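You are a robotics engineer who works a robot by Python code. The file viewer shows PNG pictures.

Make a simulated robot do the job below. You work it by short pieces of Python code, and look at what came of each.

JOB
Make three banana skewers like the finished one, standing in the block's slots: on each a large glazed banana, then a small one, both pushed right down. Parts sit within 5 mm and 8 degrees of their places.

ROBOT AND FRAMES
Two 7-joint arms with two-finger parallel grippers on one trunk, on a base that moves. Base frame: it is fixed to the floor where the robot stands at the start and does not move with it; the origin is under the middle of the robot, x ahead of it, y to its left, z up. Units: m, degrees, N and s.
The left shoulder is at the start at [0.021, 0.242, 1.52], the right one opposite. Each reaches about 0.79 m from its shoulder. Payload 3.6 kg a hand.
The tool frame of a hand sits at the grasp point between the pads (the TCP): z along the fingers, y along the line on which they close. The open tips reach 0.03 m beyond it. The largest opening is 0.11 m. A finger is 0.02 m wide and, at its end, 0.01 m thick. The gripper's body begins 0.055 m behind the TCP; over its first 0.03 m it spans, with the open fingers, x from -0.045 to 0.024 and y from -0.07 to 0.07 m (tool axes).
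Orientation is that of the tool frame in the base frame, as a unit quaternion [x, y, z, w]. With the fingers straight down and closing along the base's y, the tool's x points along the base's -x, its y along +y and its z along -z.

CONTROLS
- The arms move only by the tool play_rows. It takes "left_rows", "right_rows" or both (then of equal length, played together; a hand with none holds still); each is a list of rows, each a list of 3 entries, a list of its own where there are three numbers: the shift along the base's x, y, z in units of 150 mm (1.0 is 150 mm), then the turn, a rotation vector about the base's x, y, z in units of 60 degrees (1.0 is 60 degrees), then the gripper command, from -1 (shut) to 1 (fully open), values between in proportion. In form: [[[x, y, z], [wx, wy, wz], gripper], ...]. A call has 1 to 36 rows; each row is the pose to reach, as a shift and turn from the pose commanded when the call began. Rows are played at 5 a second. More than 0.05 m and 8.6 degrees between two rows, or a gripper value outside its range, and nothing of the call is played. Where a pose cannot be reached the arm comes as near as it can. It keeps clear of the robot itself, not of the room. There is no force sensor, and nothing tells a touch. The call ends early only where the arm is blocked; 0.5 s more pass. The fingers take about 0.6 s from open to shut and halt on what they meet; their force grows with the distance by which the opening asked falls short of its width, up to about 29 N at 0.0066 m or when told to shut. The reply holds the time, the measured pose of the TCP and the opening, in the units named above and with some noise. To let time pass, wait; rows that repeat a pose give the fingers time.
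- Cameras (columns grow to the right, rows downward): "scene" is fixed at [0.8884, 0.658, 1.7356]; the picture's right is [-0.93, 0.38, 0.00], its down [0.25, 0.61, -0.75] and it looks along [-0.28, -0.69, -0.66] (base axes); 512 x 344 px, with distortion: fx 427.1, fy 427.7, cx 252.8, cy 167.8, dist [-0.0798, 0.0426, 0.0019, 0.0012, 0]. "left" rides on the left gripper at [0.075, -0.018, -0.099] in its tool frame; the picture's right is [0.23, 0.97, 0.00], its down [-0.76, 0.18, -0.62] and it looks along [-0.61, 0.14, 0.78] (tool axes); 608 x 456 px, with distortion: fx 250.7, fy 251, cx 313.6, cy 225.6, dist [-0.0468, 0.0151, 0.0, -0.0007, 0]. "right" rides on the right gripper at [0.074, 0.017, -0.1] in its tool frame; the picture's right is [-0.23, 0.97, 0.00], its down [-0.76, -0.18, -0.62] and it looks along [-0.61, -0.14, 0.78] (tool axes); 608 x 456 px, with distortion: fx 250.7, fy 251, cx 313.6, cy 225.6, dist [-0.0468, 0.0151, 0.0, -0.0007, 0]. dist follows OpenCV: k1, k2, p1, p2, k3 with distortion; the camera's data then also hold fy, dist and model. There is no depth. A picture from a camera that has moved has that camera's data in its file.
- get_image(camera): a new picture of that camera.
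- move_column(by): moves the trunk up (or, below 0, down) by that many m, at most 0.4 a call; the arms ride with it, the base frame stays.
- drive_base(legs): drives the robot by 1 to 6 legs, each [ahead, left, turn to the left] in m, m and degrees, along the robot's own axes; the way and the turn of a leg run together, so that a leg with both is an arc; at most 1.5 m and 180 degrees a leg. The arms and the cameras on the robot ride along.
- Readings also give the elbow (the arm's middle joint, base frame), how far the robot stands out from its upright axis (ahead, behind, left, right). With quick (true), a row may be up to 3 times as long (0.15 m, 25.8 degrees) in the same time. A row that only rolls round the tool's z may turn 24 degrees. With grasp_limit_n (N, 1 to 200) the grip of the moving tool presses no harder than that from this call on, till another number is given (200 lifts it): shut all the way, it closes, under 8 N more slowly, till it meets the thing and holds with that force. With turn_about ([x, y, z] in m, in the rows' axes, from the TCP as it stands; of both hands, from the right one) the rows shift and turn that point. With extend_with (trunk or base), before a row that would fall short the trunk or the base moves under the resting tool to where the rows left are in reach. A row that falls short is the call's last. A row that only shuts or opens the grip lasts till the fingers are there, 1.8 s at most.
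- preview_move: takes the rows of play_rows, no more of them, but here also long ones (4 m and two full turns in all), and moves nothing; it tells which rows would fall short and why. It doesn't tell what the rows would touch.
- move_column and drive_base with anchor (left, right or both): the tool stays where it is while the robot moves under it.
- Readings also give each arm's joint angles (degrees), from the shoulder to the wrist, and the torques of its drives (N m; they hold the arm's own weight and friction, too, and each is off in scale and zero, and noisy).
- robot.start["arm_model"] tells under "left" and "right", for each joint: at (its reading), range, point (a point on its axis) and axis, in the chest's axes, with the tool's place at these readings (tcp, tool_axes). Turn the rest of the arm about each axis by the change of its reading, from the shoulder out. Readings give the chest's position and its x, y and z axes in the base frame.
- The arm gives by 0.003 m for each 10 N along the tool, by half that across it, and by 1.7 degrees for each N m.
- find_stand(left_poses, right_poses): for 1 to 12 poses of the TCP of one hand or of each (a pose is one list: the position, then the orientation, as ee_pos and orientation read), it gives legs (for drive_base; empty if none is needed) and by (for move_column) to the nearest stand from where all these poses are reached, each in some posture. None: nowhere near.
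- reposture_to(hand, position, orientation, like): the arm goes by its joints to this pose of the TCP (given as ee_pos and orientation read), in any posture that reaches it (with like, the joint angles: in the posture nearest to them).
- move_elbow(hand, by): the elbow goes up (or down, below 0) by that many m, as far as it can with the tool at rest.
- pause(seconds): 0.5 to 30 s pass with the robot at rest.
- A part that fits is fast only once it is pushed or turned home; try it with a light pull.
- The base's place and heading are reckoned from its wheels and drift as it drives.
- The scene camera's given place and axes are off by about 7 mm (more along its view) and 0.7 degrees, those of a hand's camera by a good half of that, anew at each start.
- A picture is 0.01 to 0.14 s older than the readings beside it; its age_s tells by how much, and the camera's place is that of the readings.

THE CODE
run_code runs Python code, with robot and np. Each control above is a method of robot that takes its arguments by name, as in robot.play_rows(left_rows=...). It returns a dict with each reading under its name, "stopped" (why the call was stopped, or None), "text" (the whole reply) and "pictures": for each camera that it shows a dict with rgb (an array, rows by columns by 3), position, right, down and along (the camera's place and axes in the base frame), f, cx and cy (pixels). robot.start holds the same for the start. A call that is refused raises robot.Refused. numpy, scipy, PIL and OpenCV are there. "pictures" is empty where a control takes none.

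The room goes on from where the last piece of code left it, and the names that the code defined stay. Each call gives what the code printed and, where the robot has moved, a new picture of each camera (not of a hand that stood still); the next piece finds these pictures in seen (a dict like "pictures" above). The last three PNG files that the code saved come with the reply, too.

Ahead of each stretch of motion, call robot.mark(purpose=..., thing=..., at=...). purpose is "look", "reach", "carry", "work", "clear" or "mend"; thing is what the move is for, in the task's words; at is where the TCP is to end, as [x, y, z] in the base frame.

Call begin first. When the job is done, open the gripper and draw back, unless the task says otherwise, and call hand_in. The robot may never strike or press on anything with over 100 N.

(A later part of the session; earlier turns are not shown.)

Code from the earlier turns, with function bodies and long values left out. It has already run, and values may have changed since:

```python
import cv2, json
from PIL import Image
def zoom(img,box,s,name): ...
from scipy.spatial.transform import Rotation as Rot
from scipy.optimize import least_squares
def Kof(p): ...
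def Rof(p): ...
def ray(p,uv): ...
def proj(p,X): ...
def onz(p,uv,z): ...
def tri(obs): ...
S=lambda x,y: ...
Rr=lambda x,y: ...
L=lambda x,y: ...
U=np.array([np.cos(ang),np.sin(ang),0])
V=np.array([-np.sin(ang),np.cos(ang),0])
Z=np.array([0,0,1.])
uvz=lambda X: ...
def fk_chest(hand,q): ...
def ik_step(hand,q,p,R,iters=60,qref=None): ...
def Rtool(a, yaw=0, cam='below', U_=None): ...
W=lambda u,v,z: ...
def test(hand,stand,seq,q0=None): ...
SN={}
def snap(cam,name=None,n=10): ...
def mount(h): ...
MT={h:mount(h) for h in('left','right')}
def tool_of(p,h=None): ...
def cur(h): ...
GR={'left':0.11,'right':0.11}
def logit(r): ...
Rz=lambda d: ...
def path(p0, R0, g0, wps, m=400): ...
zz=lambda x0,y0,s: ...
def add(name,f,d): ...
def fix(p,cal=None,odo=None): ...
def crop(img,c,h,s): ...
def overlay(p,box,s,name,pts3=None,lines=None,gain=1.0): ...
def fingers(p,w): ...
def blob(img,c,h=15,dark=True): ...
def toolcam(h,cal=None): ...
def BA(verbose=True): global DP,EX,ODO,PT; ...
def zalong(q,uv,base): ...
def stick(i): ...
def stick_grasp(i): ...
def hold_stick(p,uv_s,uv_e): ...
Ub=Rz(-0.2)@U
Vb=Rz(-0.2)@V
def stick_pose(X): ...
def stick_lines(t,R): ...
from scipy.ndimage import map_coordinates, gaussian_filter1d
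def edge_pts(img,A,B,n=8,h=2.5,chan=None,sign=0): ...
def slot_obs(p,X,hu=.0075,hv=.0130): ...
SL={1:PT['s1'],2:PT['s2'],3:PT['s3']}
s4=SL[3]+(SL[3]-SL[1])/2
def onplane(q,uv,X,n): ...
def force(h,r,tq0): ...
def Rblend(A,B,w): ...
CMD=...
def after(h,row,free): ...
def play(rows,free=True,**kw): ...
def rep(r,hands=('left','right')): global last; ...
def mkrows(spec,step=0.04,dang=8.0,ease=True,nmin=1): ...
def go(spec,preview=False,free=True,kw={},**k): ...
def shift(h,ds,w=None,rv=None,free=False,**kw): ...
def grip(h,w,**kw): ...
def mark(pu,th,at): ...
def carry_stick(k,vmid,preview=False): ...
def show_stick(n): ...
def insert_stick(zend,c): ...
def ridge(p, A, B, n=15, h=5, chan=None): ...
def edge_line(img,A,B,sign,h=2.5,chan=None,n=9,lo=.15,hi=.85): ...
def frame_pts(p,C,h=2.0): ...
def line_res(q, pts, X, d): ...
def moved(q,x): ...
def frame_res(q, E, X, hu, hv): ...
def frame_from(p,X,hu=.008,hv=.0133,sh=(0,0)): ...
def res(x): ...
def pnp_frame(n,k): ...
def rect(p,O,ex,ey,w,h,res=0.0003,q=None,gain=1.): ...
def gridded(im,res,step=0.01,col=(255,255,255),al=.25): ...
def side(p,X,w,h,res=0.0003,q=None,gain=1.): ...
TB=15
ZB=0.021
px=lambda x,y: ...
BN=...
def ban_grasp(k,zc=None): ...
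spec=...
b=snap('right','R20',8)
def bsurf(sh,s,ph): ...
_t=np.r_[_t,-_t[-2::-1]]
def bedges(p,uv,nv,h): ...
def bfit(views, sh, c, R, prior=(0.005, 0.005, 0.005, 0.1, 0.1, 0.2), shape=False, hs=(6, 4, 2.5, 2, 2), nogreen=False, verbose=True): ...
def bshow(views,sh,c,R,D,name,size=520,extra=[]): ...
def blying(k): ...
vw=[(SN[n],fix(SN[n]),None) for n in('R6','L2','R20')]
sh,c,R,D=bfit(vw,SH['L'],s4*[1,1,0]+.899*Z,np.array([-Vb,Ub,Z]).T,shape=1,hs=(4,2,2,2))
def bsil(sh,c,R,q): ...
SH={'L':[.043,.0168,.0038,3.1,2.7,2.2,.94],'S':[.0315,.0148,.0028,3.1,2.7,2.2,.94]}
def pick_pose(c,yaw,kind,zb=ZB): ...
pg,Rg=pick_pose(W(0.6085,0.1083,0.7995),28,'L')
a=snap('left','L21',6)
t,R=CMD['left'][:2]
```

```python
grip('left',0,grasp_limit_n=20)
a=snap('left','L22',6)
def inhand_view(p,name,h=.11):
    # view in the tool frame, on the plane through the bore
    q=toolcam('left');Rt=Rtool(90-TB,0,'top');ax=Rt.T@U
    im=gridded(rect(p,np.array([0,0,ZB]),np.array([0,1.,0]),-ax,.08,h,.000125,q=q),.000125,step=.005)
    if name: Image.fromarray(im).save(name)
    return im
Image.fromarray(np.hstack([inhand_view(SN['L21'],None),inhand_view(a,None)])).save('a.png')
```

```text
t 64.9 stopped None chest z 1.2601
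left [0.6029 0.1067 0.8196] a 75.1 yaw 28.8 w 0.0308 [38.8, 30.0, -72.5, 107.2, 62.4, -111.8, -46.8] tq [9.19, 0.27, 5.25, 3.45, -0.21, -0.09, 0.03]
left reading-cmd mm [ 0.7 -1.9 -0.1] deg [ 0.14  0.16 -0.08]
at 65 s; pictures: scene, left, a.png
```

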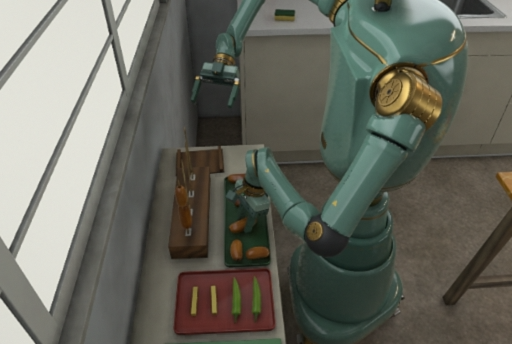

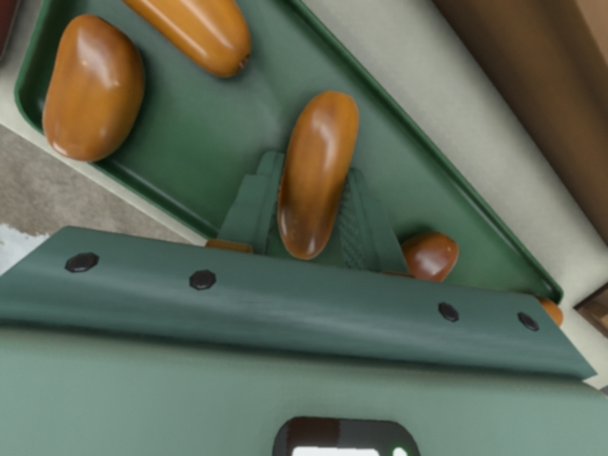

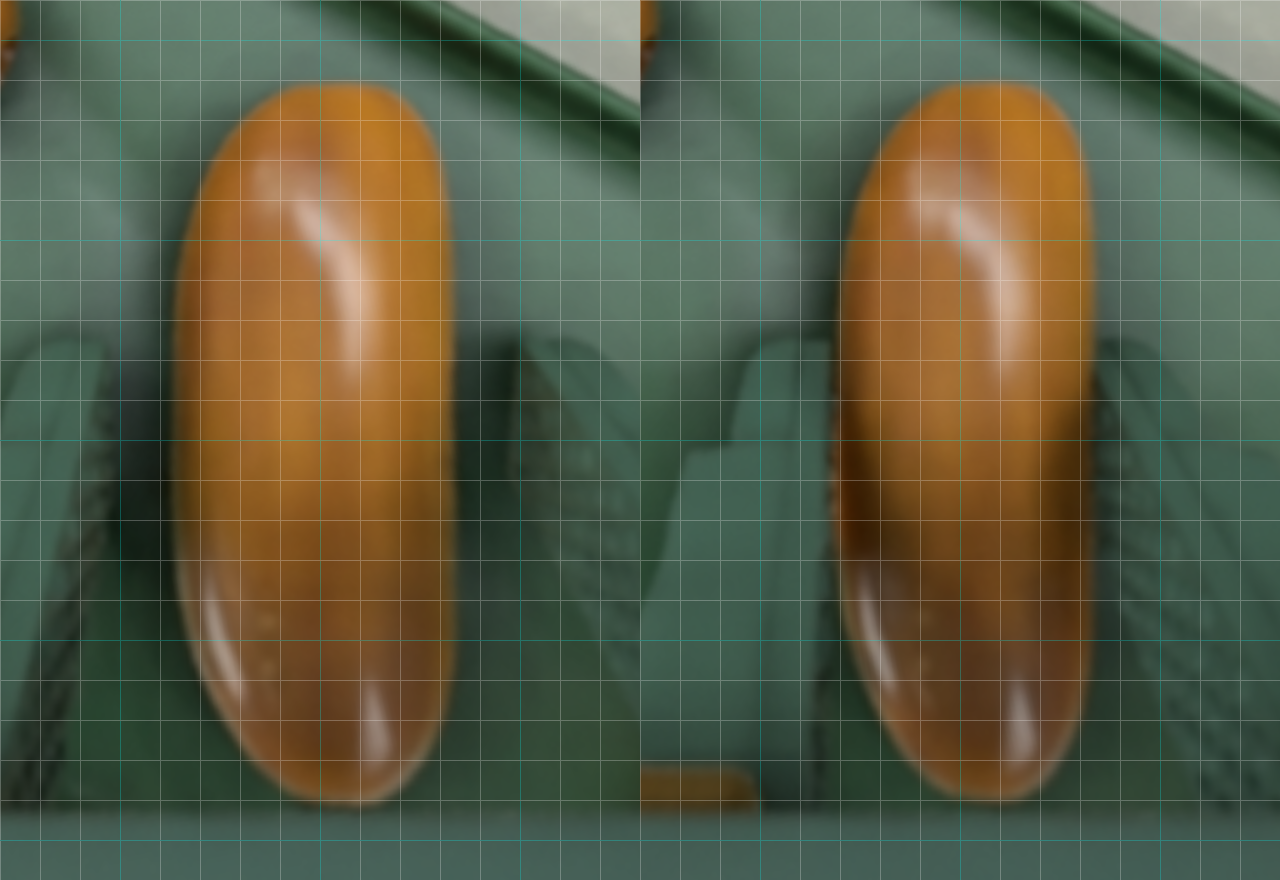

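```python
AX=Rtool(90-TB,0,'top').T@U   # bore direction (towards the lower end) in the tool frame
Rf0=Rtool(TB,0)
TIP={3:W(0.758,0.0876,1.030),2:W(0.7545,0.0156,1.030),1:W(0.762,-0.0566,1.030)}
def carry_ban(k,yoff,half,yaw0,preview=False,gap=0.012,kw={},vm=None,roll0=-90):
    global BE
    BE=np.array([0,yoff,ZB])+half*AX;pf=TIP[k]+gap*Z-Rf0@BE;p0,R0=CMD['left'][:2];a=uvz(p0);b=uvz(pf)
    spec={'left':[(p0+0.05*Z,R0,0),(W(0.625,(a[1]+b[1])/2 if vm is None else vm,1.0),Rtool(45,yaw0/2,'top')@Rz(-90),0,roll0),(pf-0.025*U+0.012*Z,Rf0@Rz(6),0,-84),(pf,Rf0,0,-6)]}
    if preview:
        for p,R in go(spec,preview=True)['left'][::2]: print(uvz(p),uvz(p+R@BE),uvz(p+R@MT['left'][0]))
    else:
        mark('carry','banana',pf);go(spec,kw=kw)
carry_ban(3,0.0042,0.0435,28,True)
```

```text
25 rows every row is in reach
[0.6022 0.1086 0.8435] [0.6473 0.1278 0.8232] [0.6349 0.1454 0.9591]
[0.6037 0.1075 0.9151] [0.6476 0.1317 0.8972] [0.6245 0.1497 1.0317]
[0.6072 0.1053 0.9419] [0.6465 0.1383 0.9279] [0.6013 0.1562 1.0567]
[0.6111 0.1031 0.9581] [0.644 0.143 0.946] [0.5775 0.1592 1.0653]
[0.6154 0.1007 0.9716] [0.6412 0.1453 0.9588] [0.5553 0.1586 1.0655]
[0.6203 0.0981 0.9857] [0.6395 0.1451 0.9699] [0.5369 0.1542 1.0611]
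[0.6266 0.0953 1.0052] [0.6405 0.142  0.984 ] [0.5245 0.1462 1.058 ]
[0.6348 0.0928 1.0302] [0.6468 0.1366 1.0026] [0.5202 0.1372 1.0565]
[0.6459 0.0906 1.0557] [0.6593 0.1291 1.0216] [0.5257 0.1273 1.0544]
[0.6612 0.0885 1.0787] [0.6778 0.1193 1.0386] [0.541  0.1147 1.0531]
[0.6824 0.0863 1.0957] [0.7019 0.1071 1.0509] [0.5646 0.0977 1.0534]
[0.7101 0.0836 1.1029] [0.7306 0.0932 1.0548] [0.5941 0.076  1.0552]
[0.7377 0.0834 1.0909] [0.758  0.0876 1.042 ] [0.6221 0.0661 1.0448]
at 65 s; pictures: scene
```

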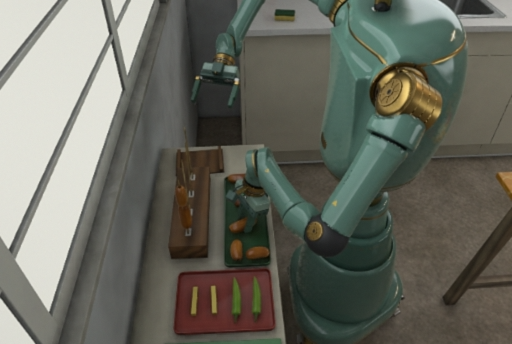

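```python
carry_ban(3,0.0042,0.0435,28,kw=dict(grasp_limit_n=15))
TQ=last['left_joint torques']
def look2(n,k,zc=1.06,h=.16,w=.09,res=.00016):
    a=snap('left','L%s'%n,8);b=snap('right','R%s'%n,8);X=TIP[k]*[1,1,0]+zc*Z
    i1=gridded(rect(a,X,-V,-Z,w,h,res),res,.005);i2,ex=side(b,X,w,h,res);i2=gridded(rect(b,X,ex,-Z,w,h,res),res,.005)
    Image.fromarray(np.hstack([i1,i2])).save('a.png');print('right of side view',uvz(ex),'centre px',i1.shape[1]/2,i1.shape[0]/2)
look2(23,3)
```

```text
t 70.4 stopped None chest z 1.2597
left [0.7401 0.0863 1.0895] a 15.3 yaw 0.3 w 0.0306 [46.6, 29.9, -62.2, 124.8, 14.4, -101.3, 97.8] tq [10.41, 0.57, 6.18, 3.39, -0.82, -0.24, 0.01]
left reading-cmd mm [ 2.4  2.9 -1.4] deg [0.26 0.31 0.24]
right of side view [ 0.9549 -0.2968  0.    ] centre px 281.0 499.5
at 70 s; pictures: scene, left, a.png
```

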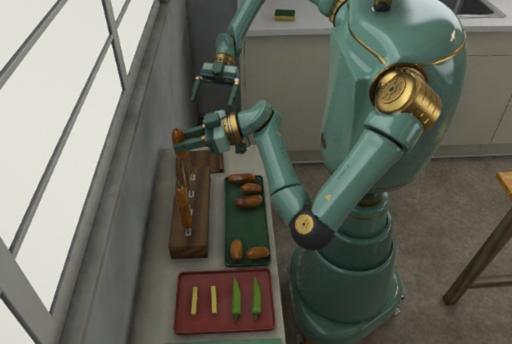

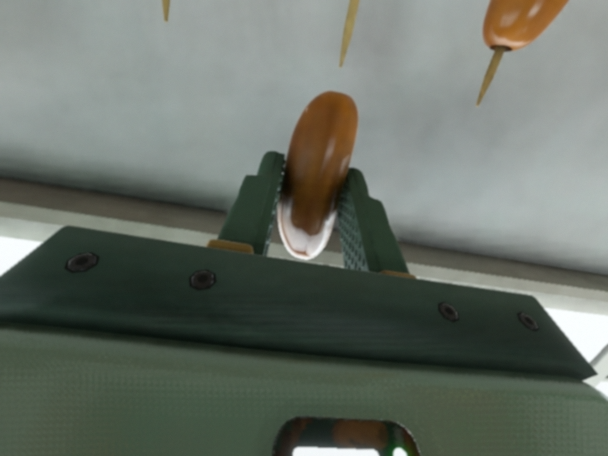

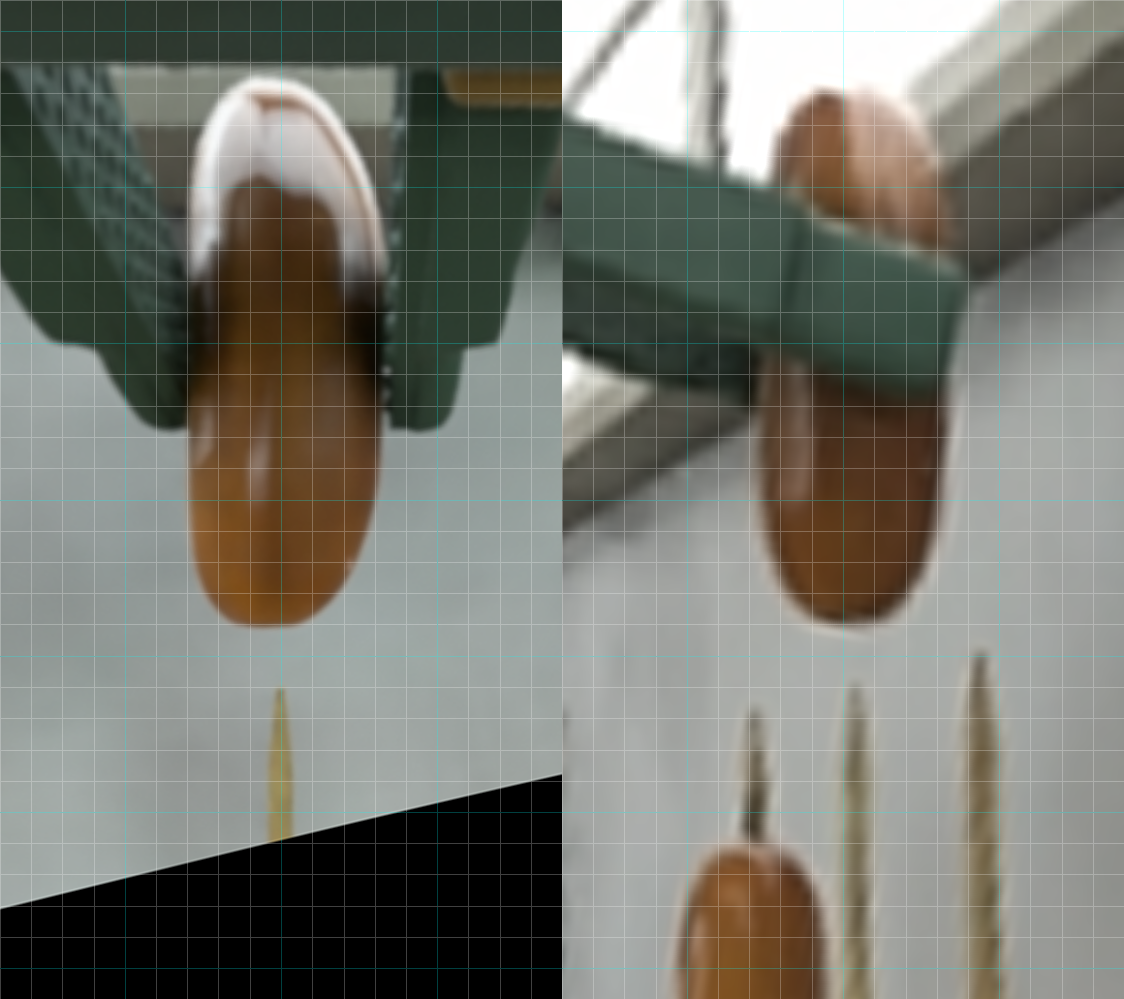

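```python
mark('work','large banana',CMD['left'][0]-0.188*Z)
shift('left',[0.0002*U-0.0018*V-0.003*Z,0.0003*U-0.0026*V-0.008*Z],free=True)
look2(24,3)
```

```text
t 71.3 stopped None chest z 1.2597
left [0.7392 0.0823 1.0817] a 15.3 yaw 0.1 w 0.0306 [46.0, 29.6, -62.8, 123.8, 12.9, -100.2, 98.3] tq [10.68, 0.45, 6.38, 3.47, -1.01, -0.11, 0.08]
left reading-cmd mm [ 1.2  1.5 -1.2] deg [-0.12  0.3   0.18]
right of side view [ 0.9555 -0.295   0.    ] centre px 281.0 499.5
at 71 s; pictures: scene, left, a.png
```

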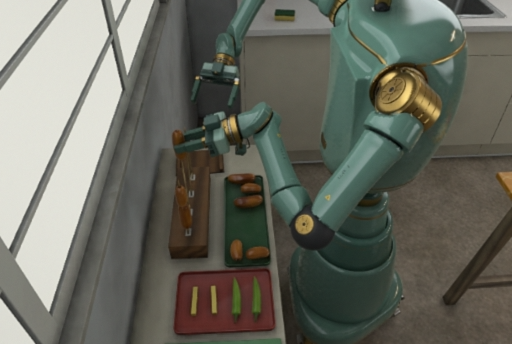

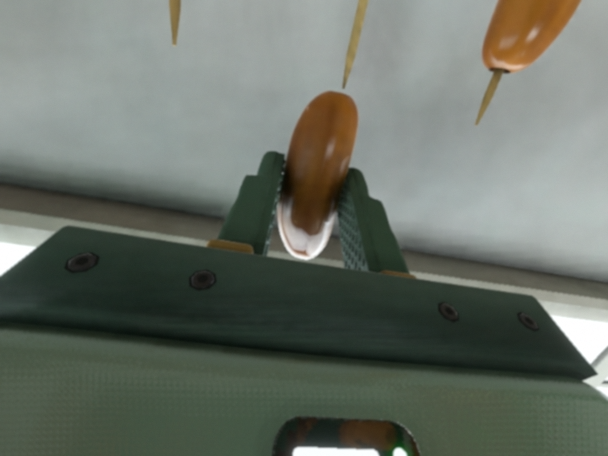

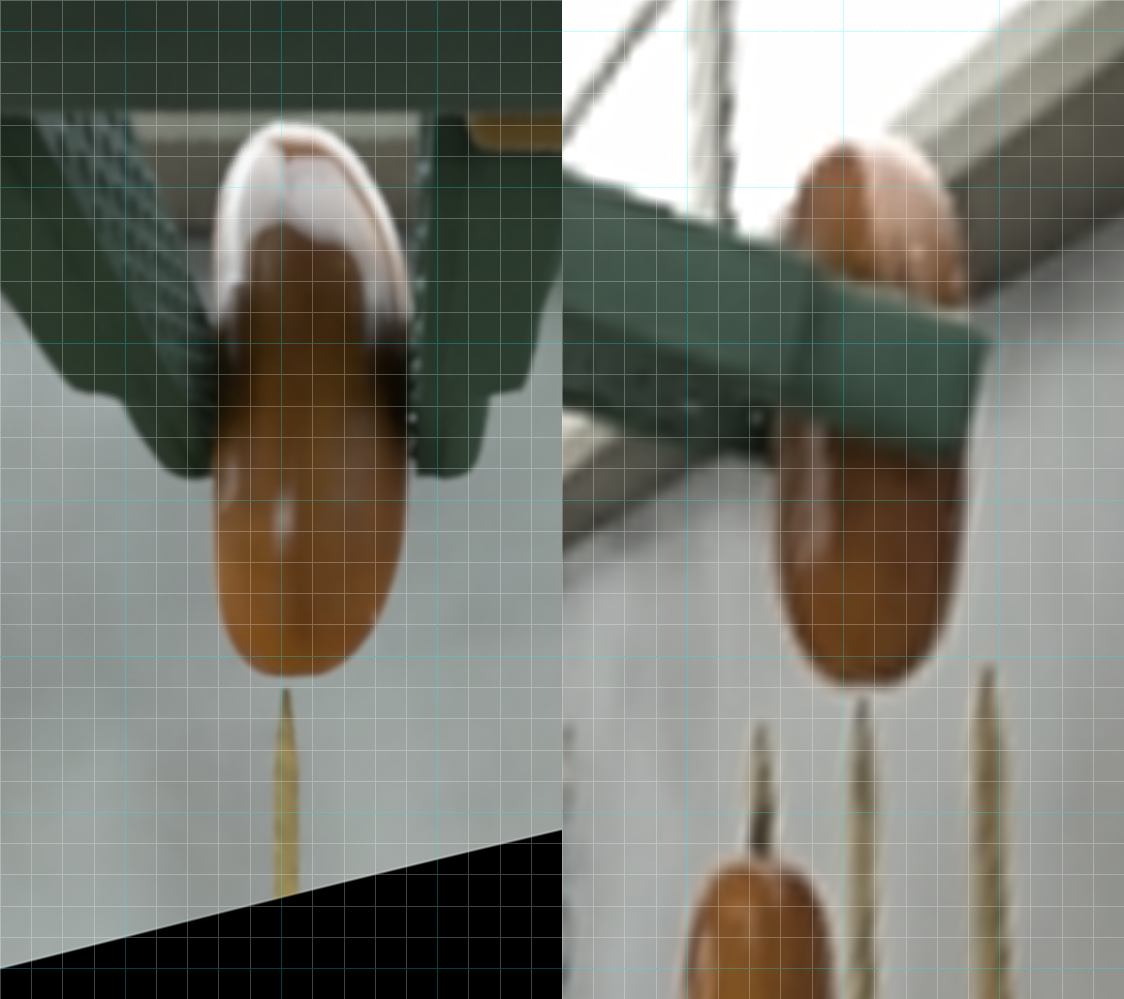

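```python
TQ=last['left_joint torques']
shift('left',[-d*Z for d in(.004,.009,.016,.025,.035)]);print('force',force('left',last,TQ))
look2(25,3,zc=1.03)
```

```text
t 72.8 stopped None chest z 1.2604
left [0.7372 0.0806 1.0473] a 15.4 yaw 0.1 w 0.0306 [43.9, 30.5, -66.6, 120.6, 6.7, -95.8, 101.3] tq [9.91, 0.68, 6.43, 3.65, -0.83, -0.27, 0.03]
left reading-cmd mm [-1.1 -0.5 -0.4] deg [-0.11  0.3   0.11]
force [ 2.1852 -1.0439  0.3966]
right of side view [ 0.9555 -0.295   0.    ] centre px 281.0 499.5
at 73 s; pictures: scene, left, a.png
```

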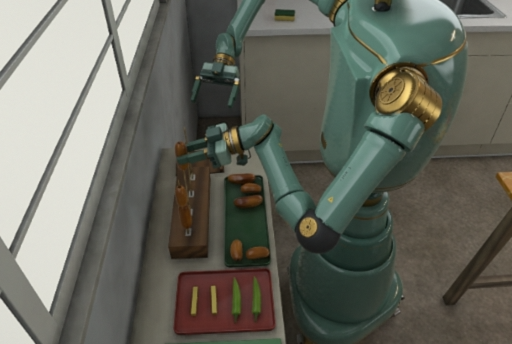

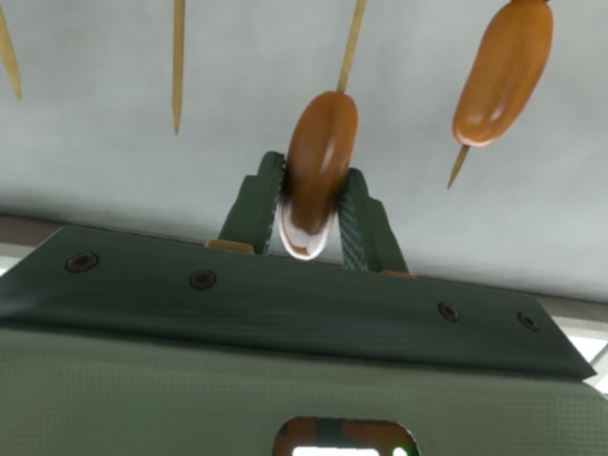

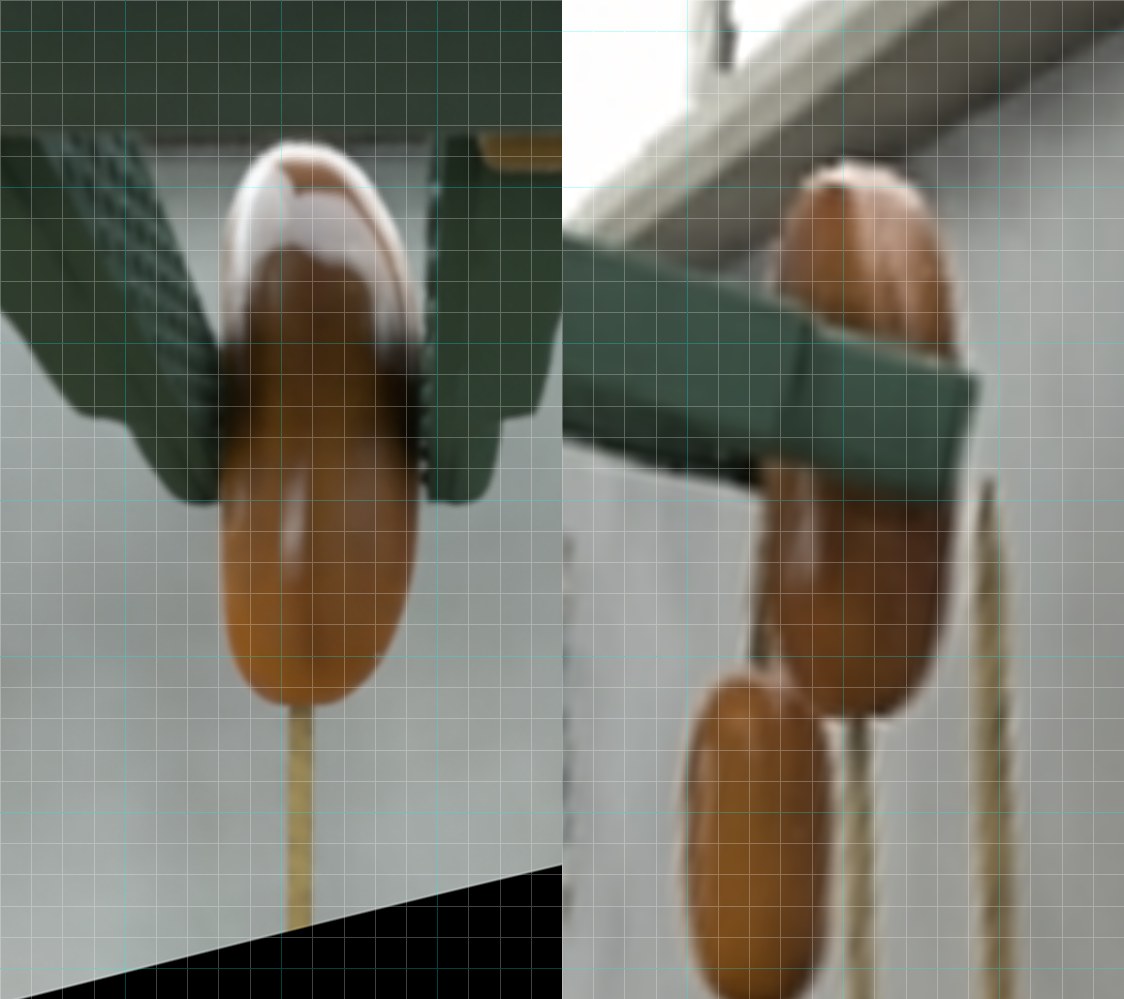

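```python
def slide(dz,lat=np.zeros(3),first=()):
    # even way down, slow over the last 15 mm
    d0=first[-1] if len(first) else 0;n=max(int(np.ceil((dz-0.016-d0)/0.021)),1)
    ds=list(first)+list(np.linspace(d0,dz-0.016,n+1)[1:])+[dz-0.008,dz-0.003,dz]
    shift('left',[-d*Z+lat(d/dz) if callable(lat) else -d*Z+lat*d/dz for d in ds]);print('force',force('left',last,TQ))
slide(0.144,0.0015*V+0.0005*U,first=(0.012,))
look2(26,3,zc=0.90,w=.12)
```

```text
t 75.3 stopped None chest z 1.2605
left [0.7385 0.0826 0.9044] a 14.9 yaw 0.3 w 0.0306 [38.4, 28.3, -77.9, 98.9, -15.9, -80.0, 116.2] tq [6.87, 0.25, 3.66, 2.98, 0.34, 0.28, 0.18]
left reading-cmd mm [-0.2 -0.   0.7] deg [ 0.18 -0.15  0.18]
force [ 5.539  -0.3891  5.0118]
right of side view [ 0.9553 -0.2957  0.    ] centre px 374.5 499.5
at 75 s; pictures: scene, left, a.png
```

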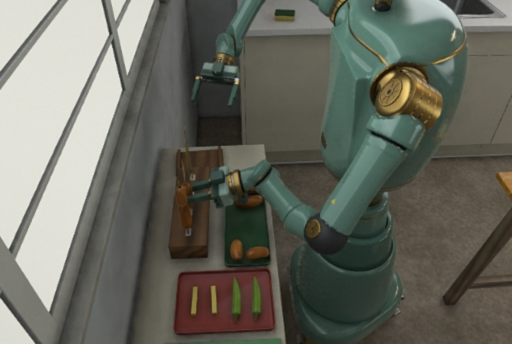

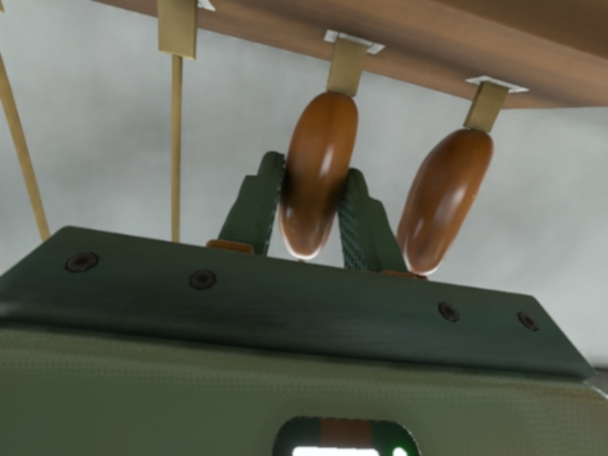

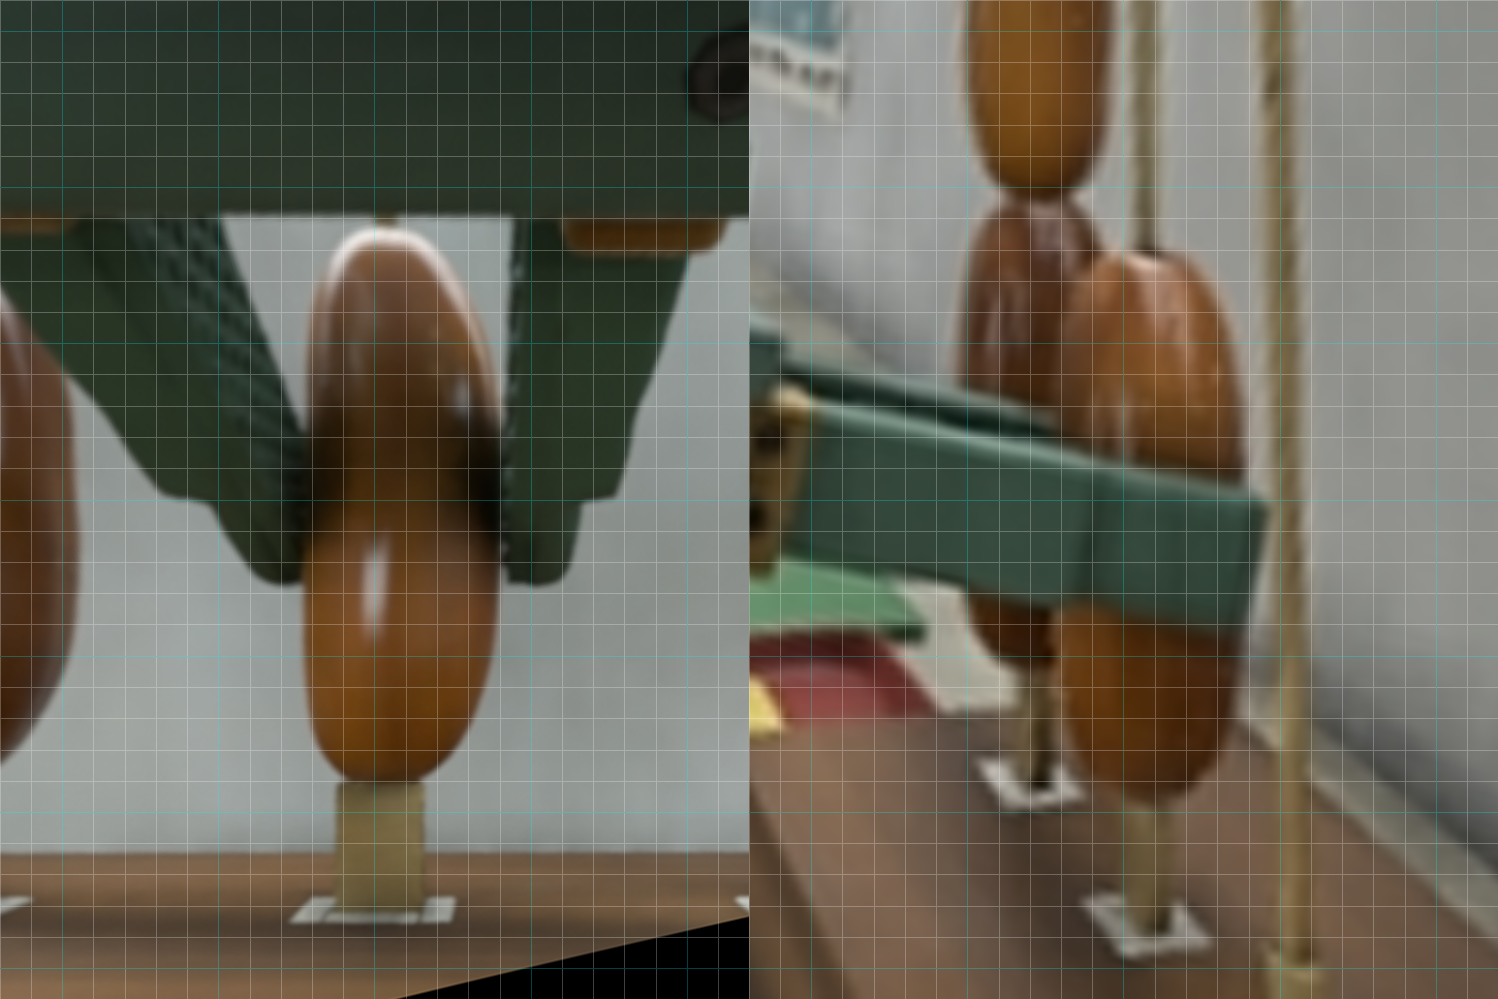

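```python
shift('left',[-0.0025*Z]);print('force',force('left',last,TQ))
a=snap('left','L27',4)
im1=inhand_view(SN['L26'],None,.15);im2=inhand_view(a,None,.15)
mark('clear','large banana',CMD['left'][0]-0.05*U+0.02*Z)
shift('left',[0.004*Z],0.05)
a=snap('left','L28',4)
Image.fromarray(np.hstack([im1,im2,inhand_view(a,None,.15)])).save('a.png')
vw=[(SN[n],fix(SN[n]),None) for n in('L20','L21','L1')]
sh,c,R,D=bfit(vw,SH['S'],*blying(6),shape=.3,hs=(4,3,2,2));print(sh,uvz(c),[uvz(a) for a in R.T]);bshow(vw,sh,c,R,D,'b.png');B6=(sh,c,R)
Image.fromarray(np.hstack([gridded(rect(SN[n],W(.60,.19,.79),-V,-U,.12,.15,.00025),.00025) for n in('L21','L20','L1')])).save('c.png')
```

```text
t 75.7 stopped None chest z 1.2604
left [0.7387 0.0822 0.9049] a 14.6 yaw 0.2 w 0.0306 [38.3, 28.4, -77.9, 98.8, -16.4, -79.8, 116.6] tq [5.3, 1.26, 2.57, 1.71, 0.93, 0.52, 0.16]
left reading-cmd mm [-0.  -0.4  3.7] deg [-0.1  -0.42  0.18]
force [ 4.8305 -0.7842  8.7243]
t 76.3 stopped None chest z 1.2603
left [0.7386 0.0822 0.9043] a 15.1 yaw 0.2 w 0.0498 [38.3, 28.4, -77.7, 99.1, -15.7, -79.8, 116.1] tq [10.03, 0.55, 5.63, 3.8, -0.68, -0.4, 0.04]
left reading-cmd mm [-0.1 -0.4 -0.9] deg [-0.05  0.05  0.15]
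pts [59, 28, 92] rms px 0.57 moved [-3.4 -8.8  0.9] [  3.7   0.4 -60.8]
[0.0332 0.0179 0.0035 2.486  2.8151 2.2407 0.9372] [0.5726 0.2168 0.7912] [array([ 0.0704, -0.4839, -0.8723]), array([ 0.009 , -0.8741,  0.4857]), array([-0.9975, -0.0421, -0.0572])]
at 76 s; pictures: scene, left, a.png, b.png, c.png
```

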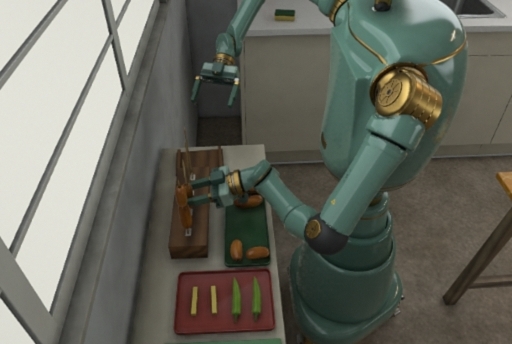

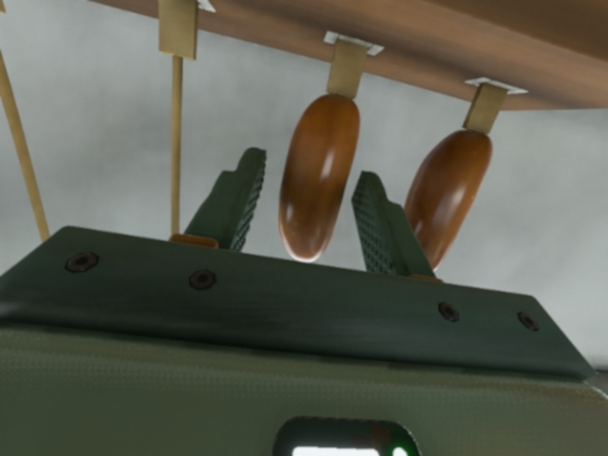

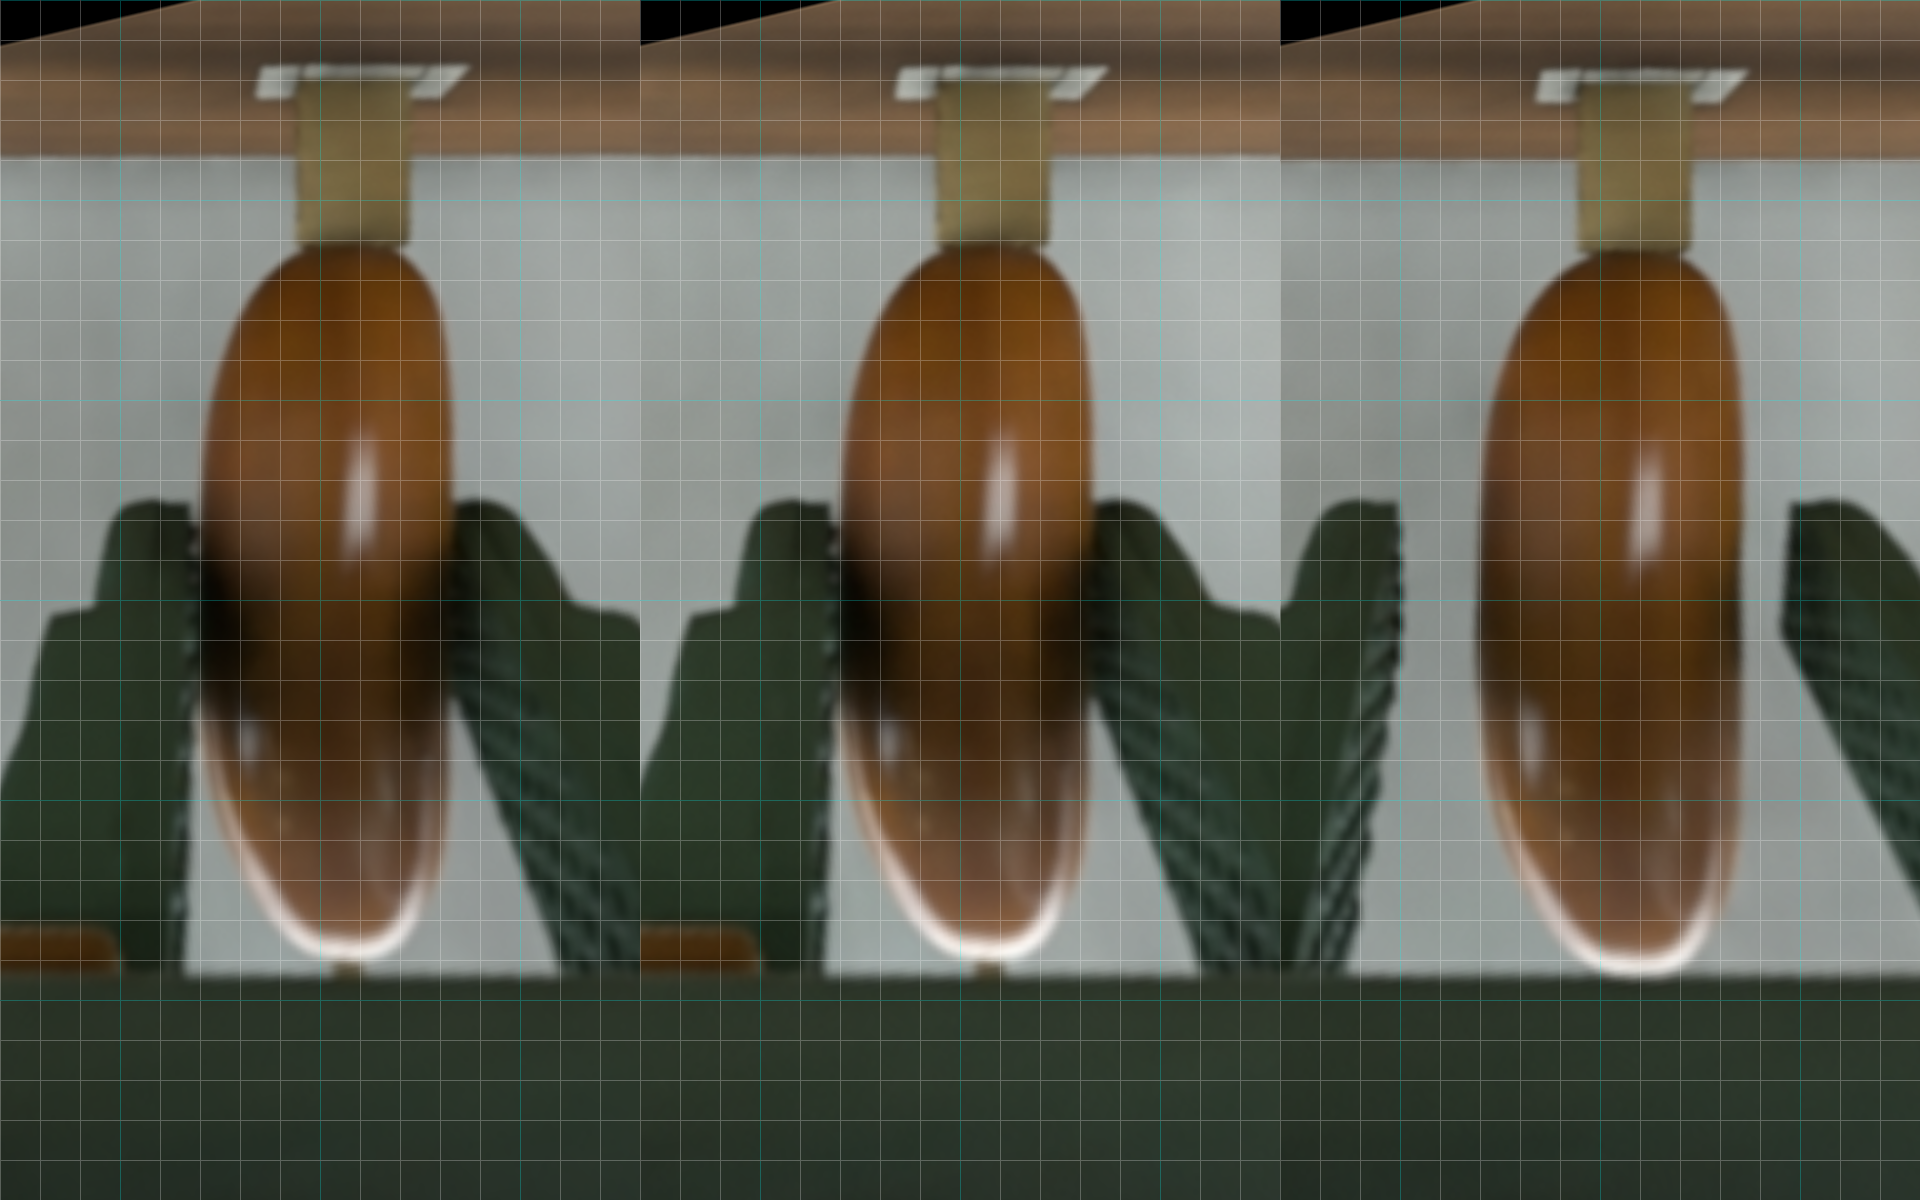

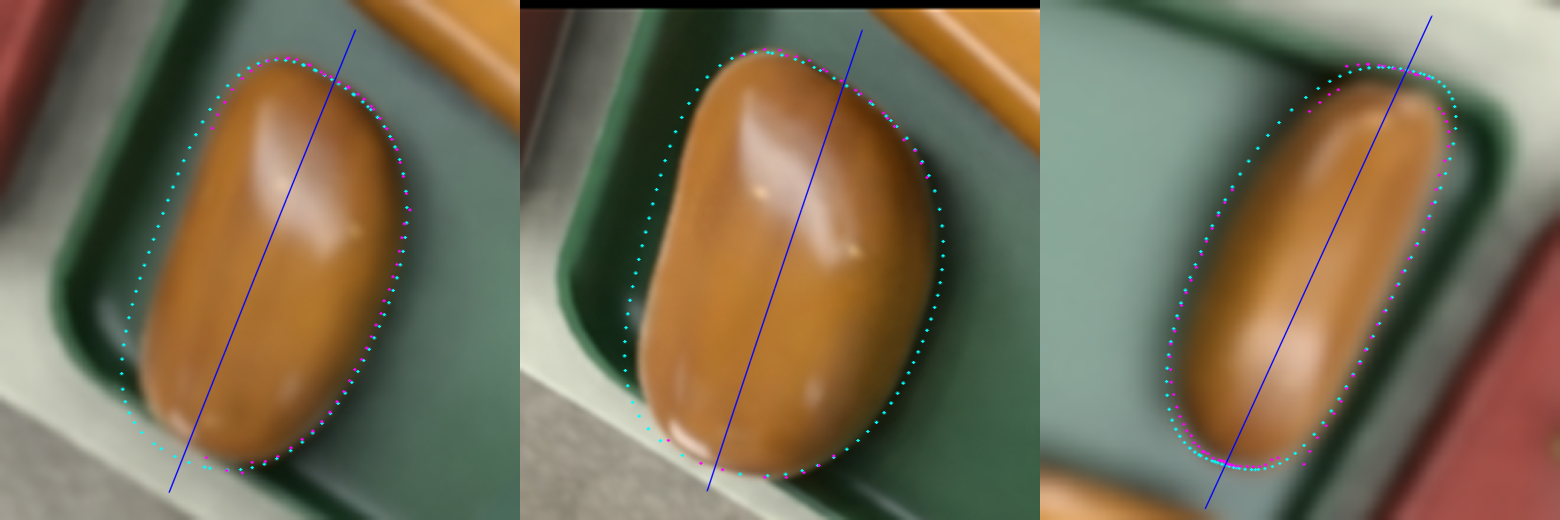

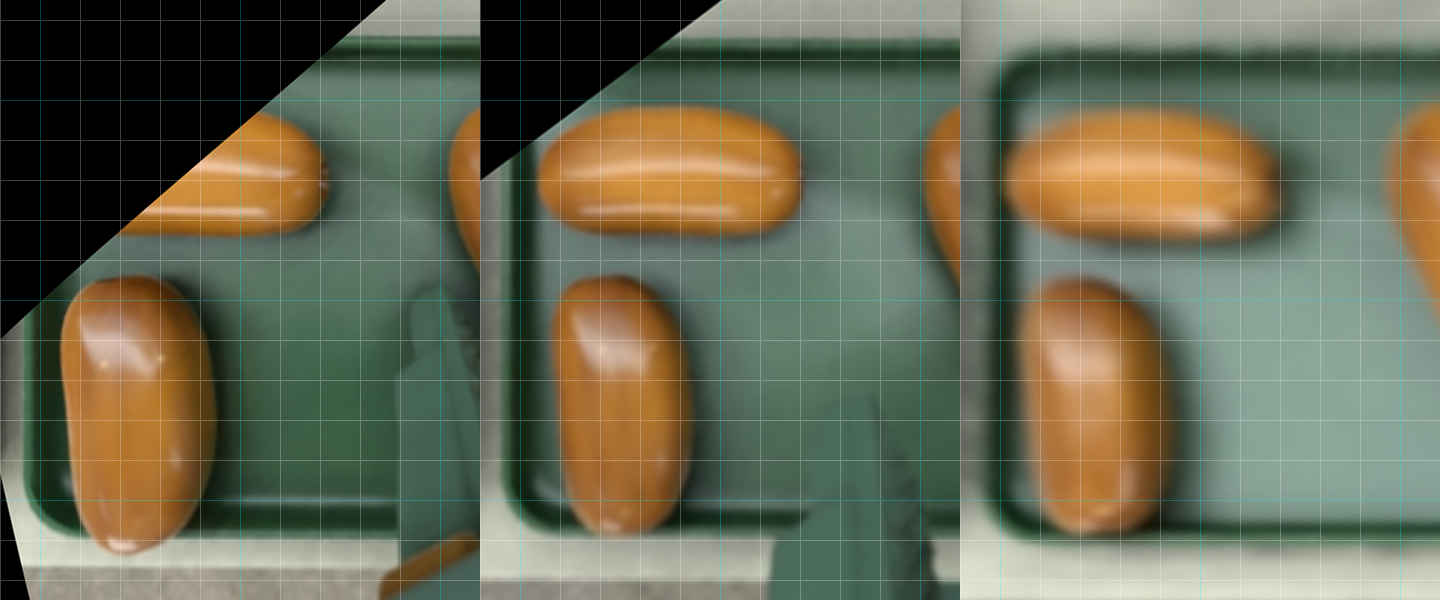

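```python
def to_ban(pg,Rg,w,yaw,preview=False,above=0.035,roll1=90,vm=None,up=0.025):
    p0,R0=CMD['left'][:2];a=uvz(p0);b=uvz(pg)
    spec={'left':[(p0-0.05*U+up*Z,R0,GR['left']),(W(0.63,(a[1]+b[1])/2 if vm is None else vm,0.94),Rtool(45,yaw/2,'top')@Rz(-90),w+.004,90),(pg+above*Z,Rg,w,roll1)]}
    if preview:
        for p,R in go(spec,preview=True)['left'][::2]: print(uvz(p),uvz(p+R@MT['left'][0]),uvz(p-.19*R[:,2]))
    else:
        mark('reach','banana',pg);go(spec)
def top_view(n,X,R,name='a.png',lines=True,w=None):
    a=snap('left','L%s'%n,6);res=.000125;fw=-np.cross(Z,R[:,1])
    im=gridded(rect(a,X,R[:,1],fw,.12,.12,res),res,.005)
    w=GR['left'] if w is None else w
    for s in(-1,1): cv2.rectangle(im,(int(480+s*w/2/res),int(480-.011/res)),(int(480+s*(w/2+.0105)/res),int(480+.009/res)),(255,0,0),1)
    Image.fromarray(im).save(name)
pg,Rg=pick_pose(W(0.5757,0.2136,0.7985),3,'S',0.0235);print(uvz(pg))
to_ban(pg,Rg,0.04,3,True)
to_ban(pg,Rg,0.04,3)
top_view(29,pg+Rg[:,2]*0.0235,Rg)
```

```text
[0.5698 0.2105 0.8212]
27 rows every row is in reach
[0.7179 0.0818 0.916 ] [0.6023 0.0644 0.8699] [0.5344 0.0817 0.9653]
[0.6685 0.0982 0.9347] [0.5504 0.0908 0.8924] [0.4875 0.0977 0.9924]
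[0.6576 0.1096 0.9372] [0.5365 0.1216 0.9059] [0.4823 0.1084 1.0103]
[0.6511 0.1181 0.9385] [0.5302 0.1486 0.923 ] [0.4828 0.1162 1.0265]
[0.6459 0.1257 0.9393] [0.5294 0.1726 0.9432] [0.4858 0.1233 1.0416]
[0.6407 0.1333 0.9397] [0.5334 0.1935 0.9653] [0.4901 0.1304 1.0555]
[0.6343 0.1417 0.94  ] [0.541  0.2111 0.9877] [0.4943 0.1383 1.0684]
[0.625  0.152  0.9392] [0.5502 0.226  1.0078] [0.4967 0.1483 1.0793]
[0.615  0.1626 0.933 ] [0.562  0.2364 1.0198] [0.4995 0.1589 1.0838]
[0.605  0.1733 0.9216] [0.5758 0.2418 1.0228] [0.5031 0.1696 1.0819]
[0.5949 0.184  0.906 ] [0.5898 0.2427 1.017 ] [0.5074 0.1804 1.0746]
[0.5848 0.1947 0.8873] [0.6024 0.2398 1.0033] [0.5124 0.1914 1.0629]
[0.5746 0.2054 0.8665] [0.6119 0.2338 0.9831] [0.5179 0.2026 1.0478]
[0.5698 0.2105 0.8562] [0.615  0.2302 0.9718] [0.5207 0.2079 1.0397]
t 82.2 stopped None chest z 1.2604
left [0.5693 0.2115 0.8565] a 74.9 yaw 2.7 w 0.04 [73.4, 55.8, -113.4, 125.3, 58.2, -76.4, -68.7] tq [8.57, 2.41, 5.41, 2.21, -0.23, -0.03, 0.05]
left reading-cmd mm [-0.5  1.   0.3] deg [-0.04 -0.11 -0.09]
at 82 s; pictures: scene, left, a.png
```

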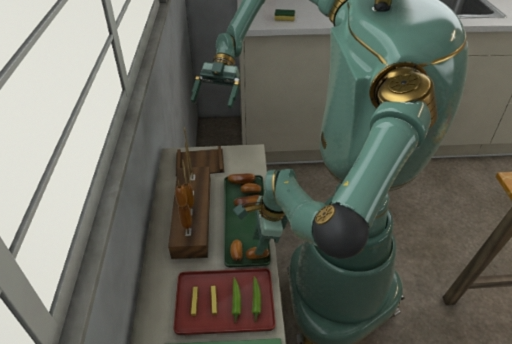

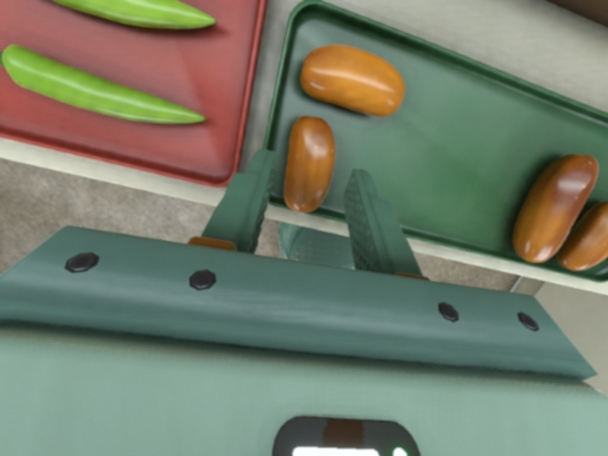

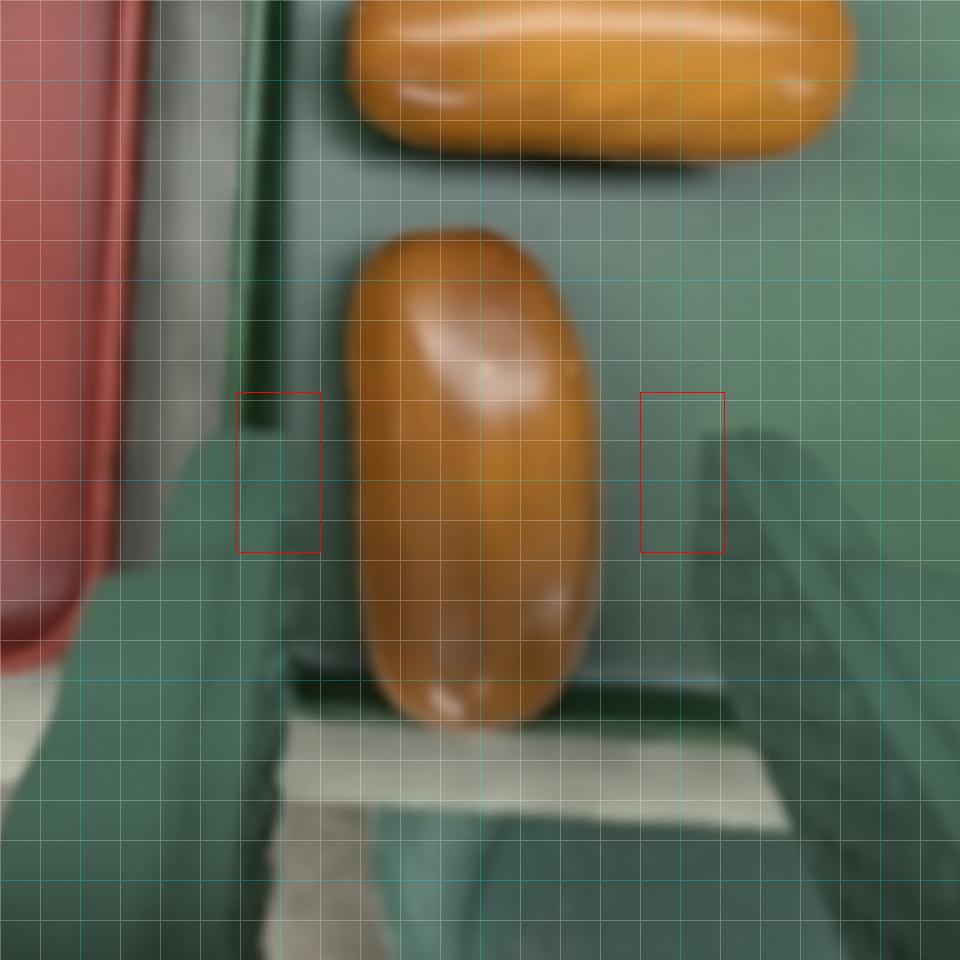

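```python
def descend(pg,Rg,w,close=True,n='',dz=0.001):
    go({'left':[(pg+dz*Z,Rg,w)]},step=0.012,nmin=4)
    a=snap('left','L%sa'%n,4);ims=[inhand_view(a,None)]
    if close:
        shift('left',[-dz*Z],0,grasp_limit_n=15);a=snap('left','L%sb'%n,6);ims.append(inhand_view(a,None))
    Image.fromarray(np.hstack(ims)).save('a.png')
Rg=Rtool(90-TB,6,'top');pg=pg+0.0*V
descend(pg,Rg,0.038,n=30)
```

```text
t 83.4 stopped None chest z 1.2604
left [0.57   0.2115 0.8224] a 75.2 yaw 6.2 w 0.0387 [68.7, 52.5, -113.4, 119.6, 53.9, -74.0, -65.4] tq [8.98, 2.19, 5.41, 2.26, -0.19, -0.2, 0.09]
left reading-cmd mm [0.2 1.  0.2] deg [0.03 0.16 0.06]
t 84.2 stopped None chest z 1.2604
left [0.5695 0.2114 0.822 ] a 75.1 yaw 6.3 w 0.0275 [68.6, 52.5, -113.5, 119.6, 53.7, -74.0, -65.3] tq [8.32, 1.89, 4.9, 2.38, -0.03, -0.12, 0.09]
left reading-cmd mm [-0.3  0.8  0.8] deg [0.04 0.11 0.05]
at 84 s; pictures: scene, left, a.png
```

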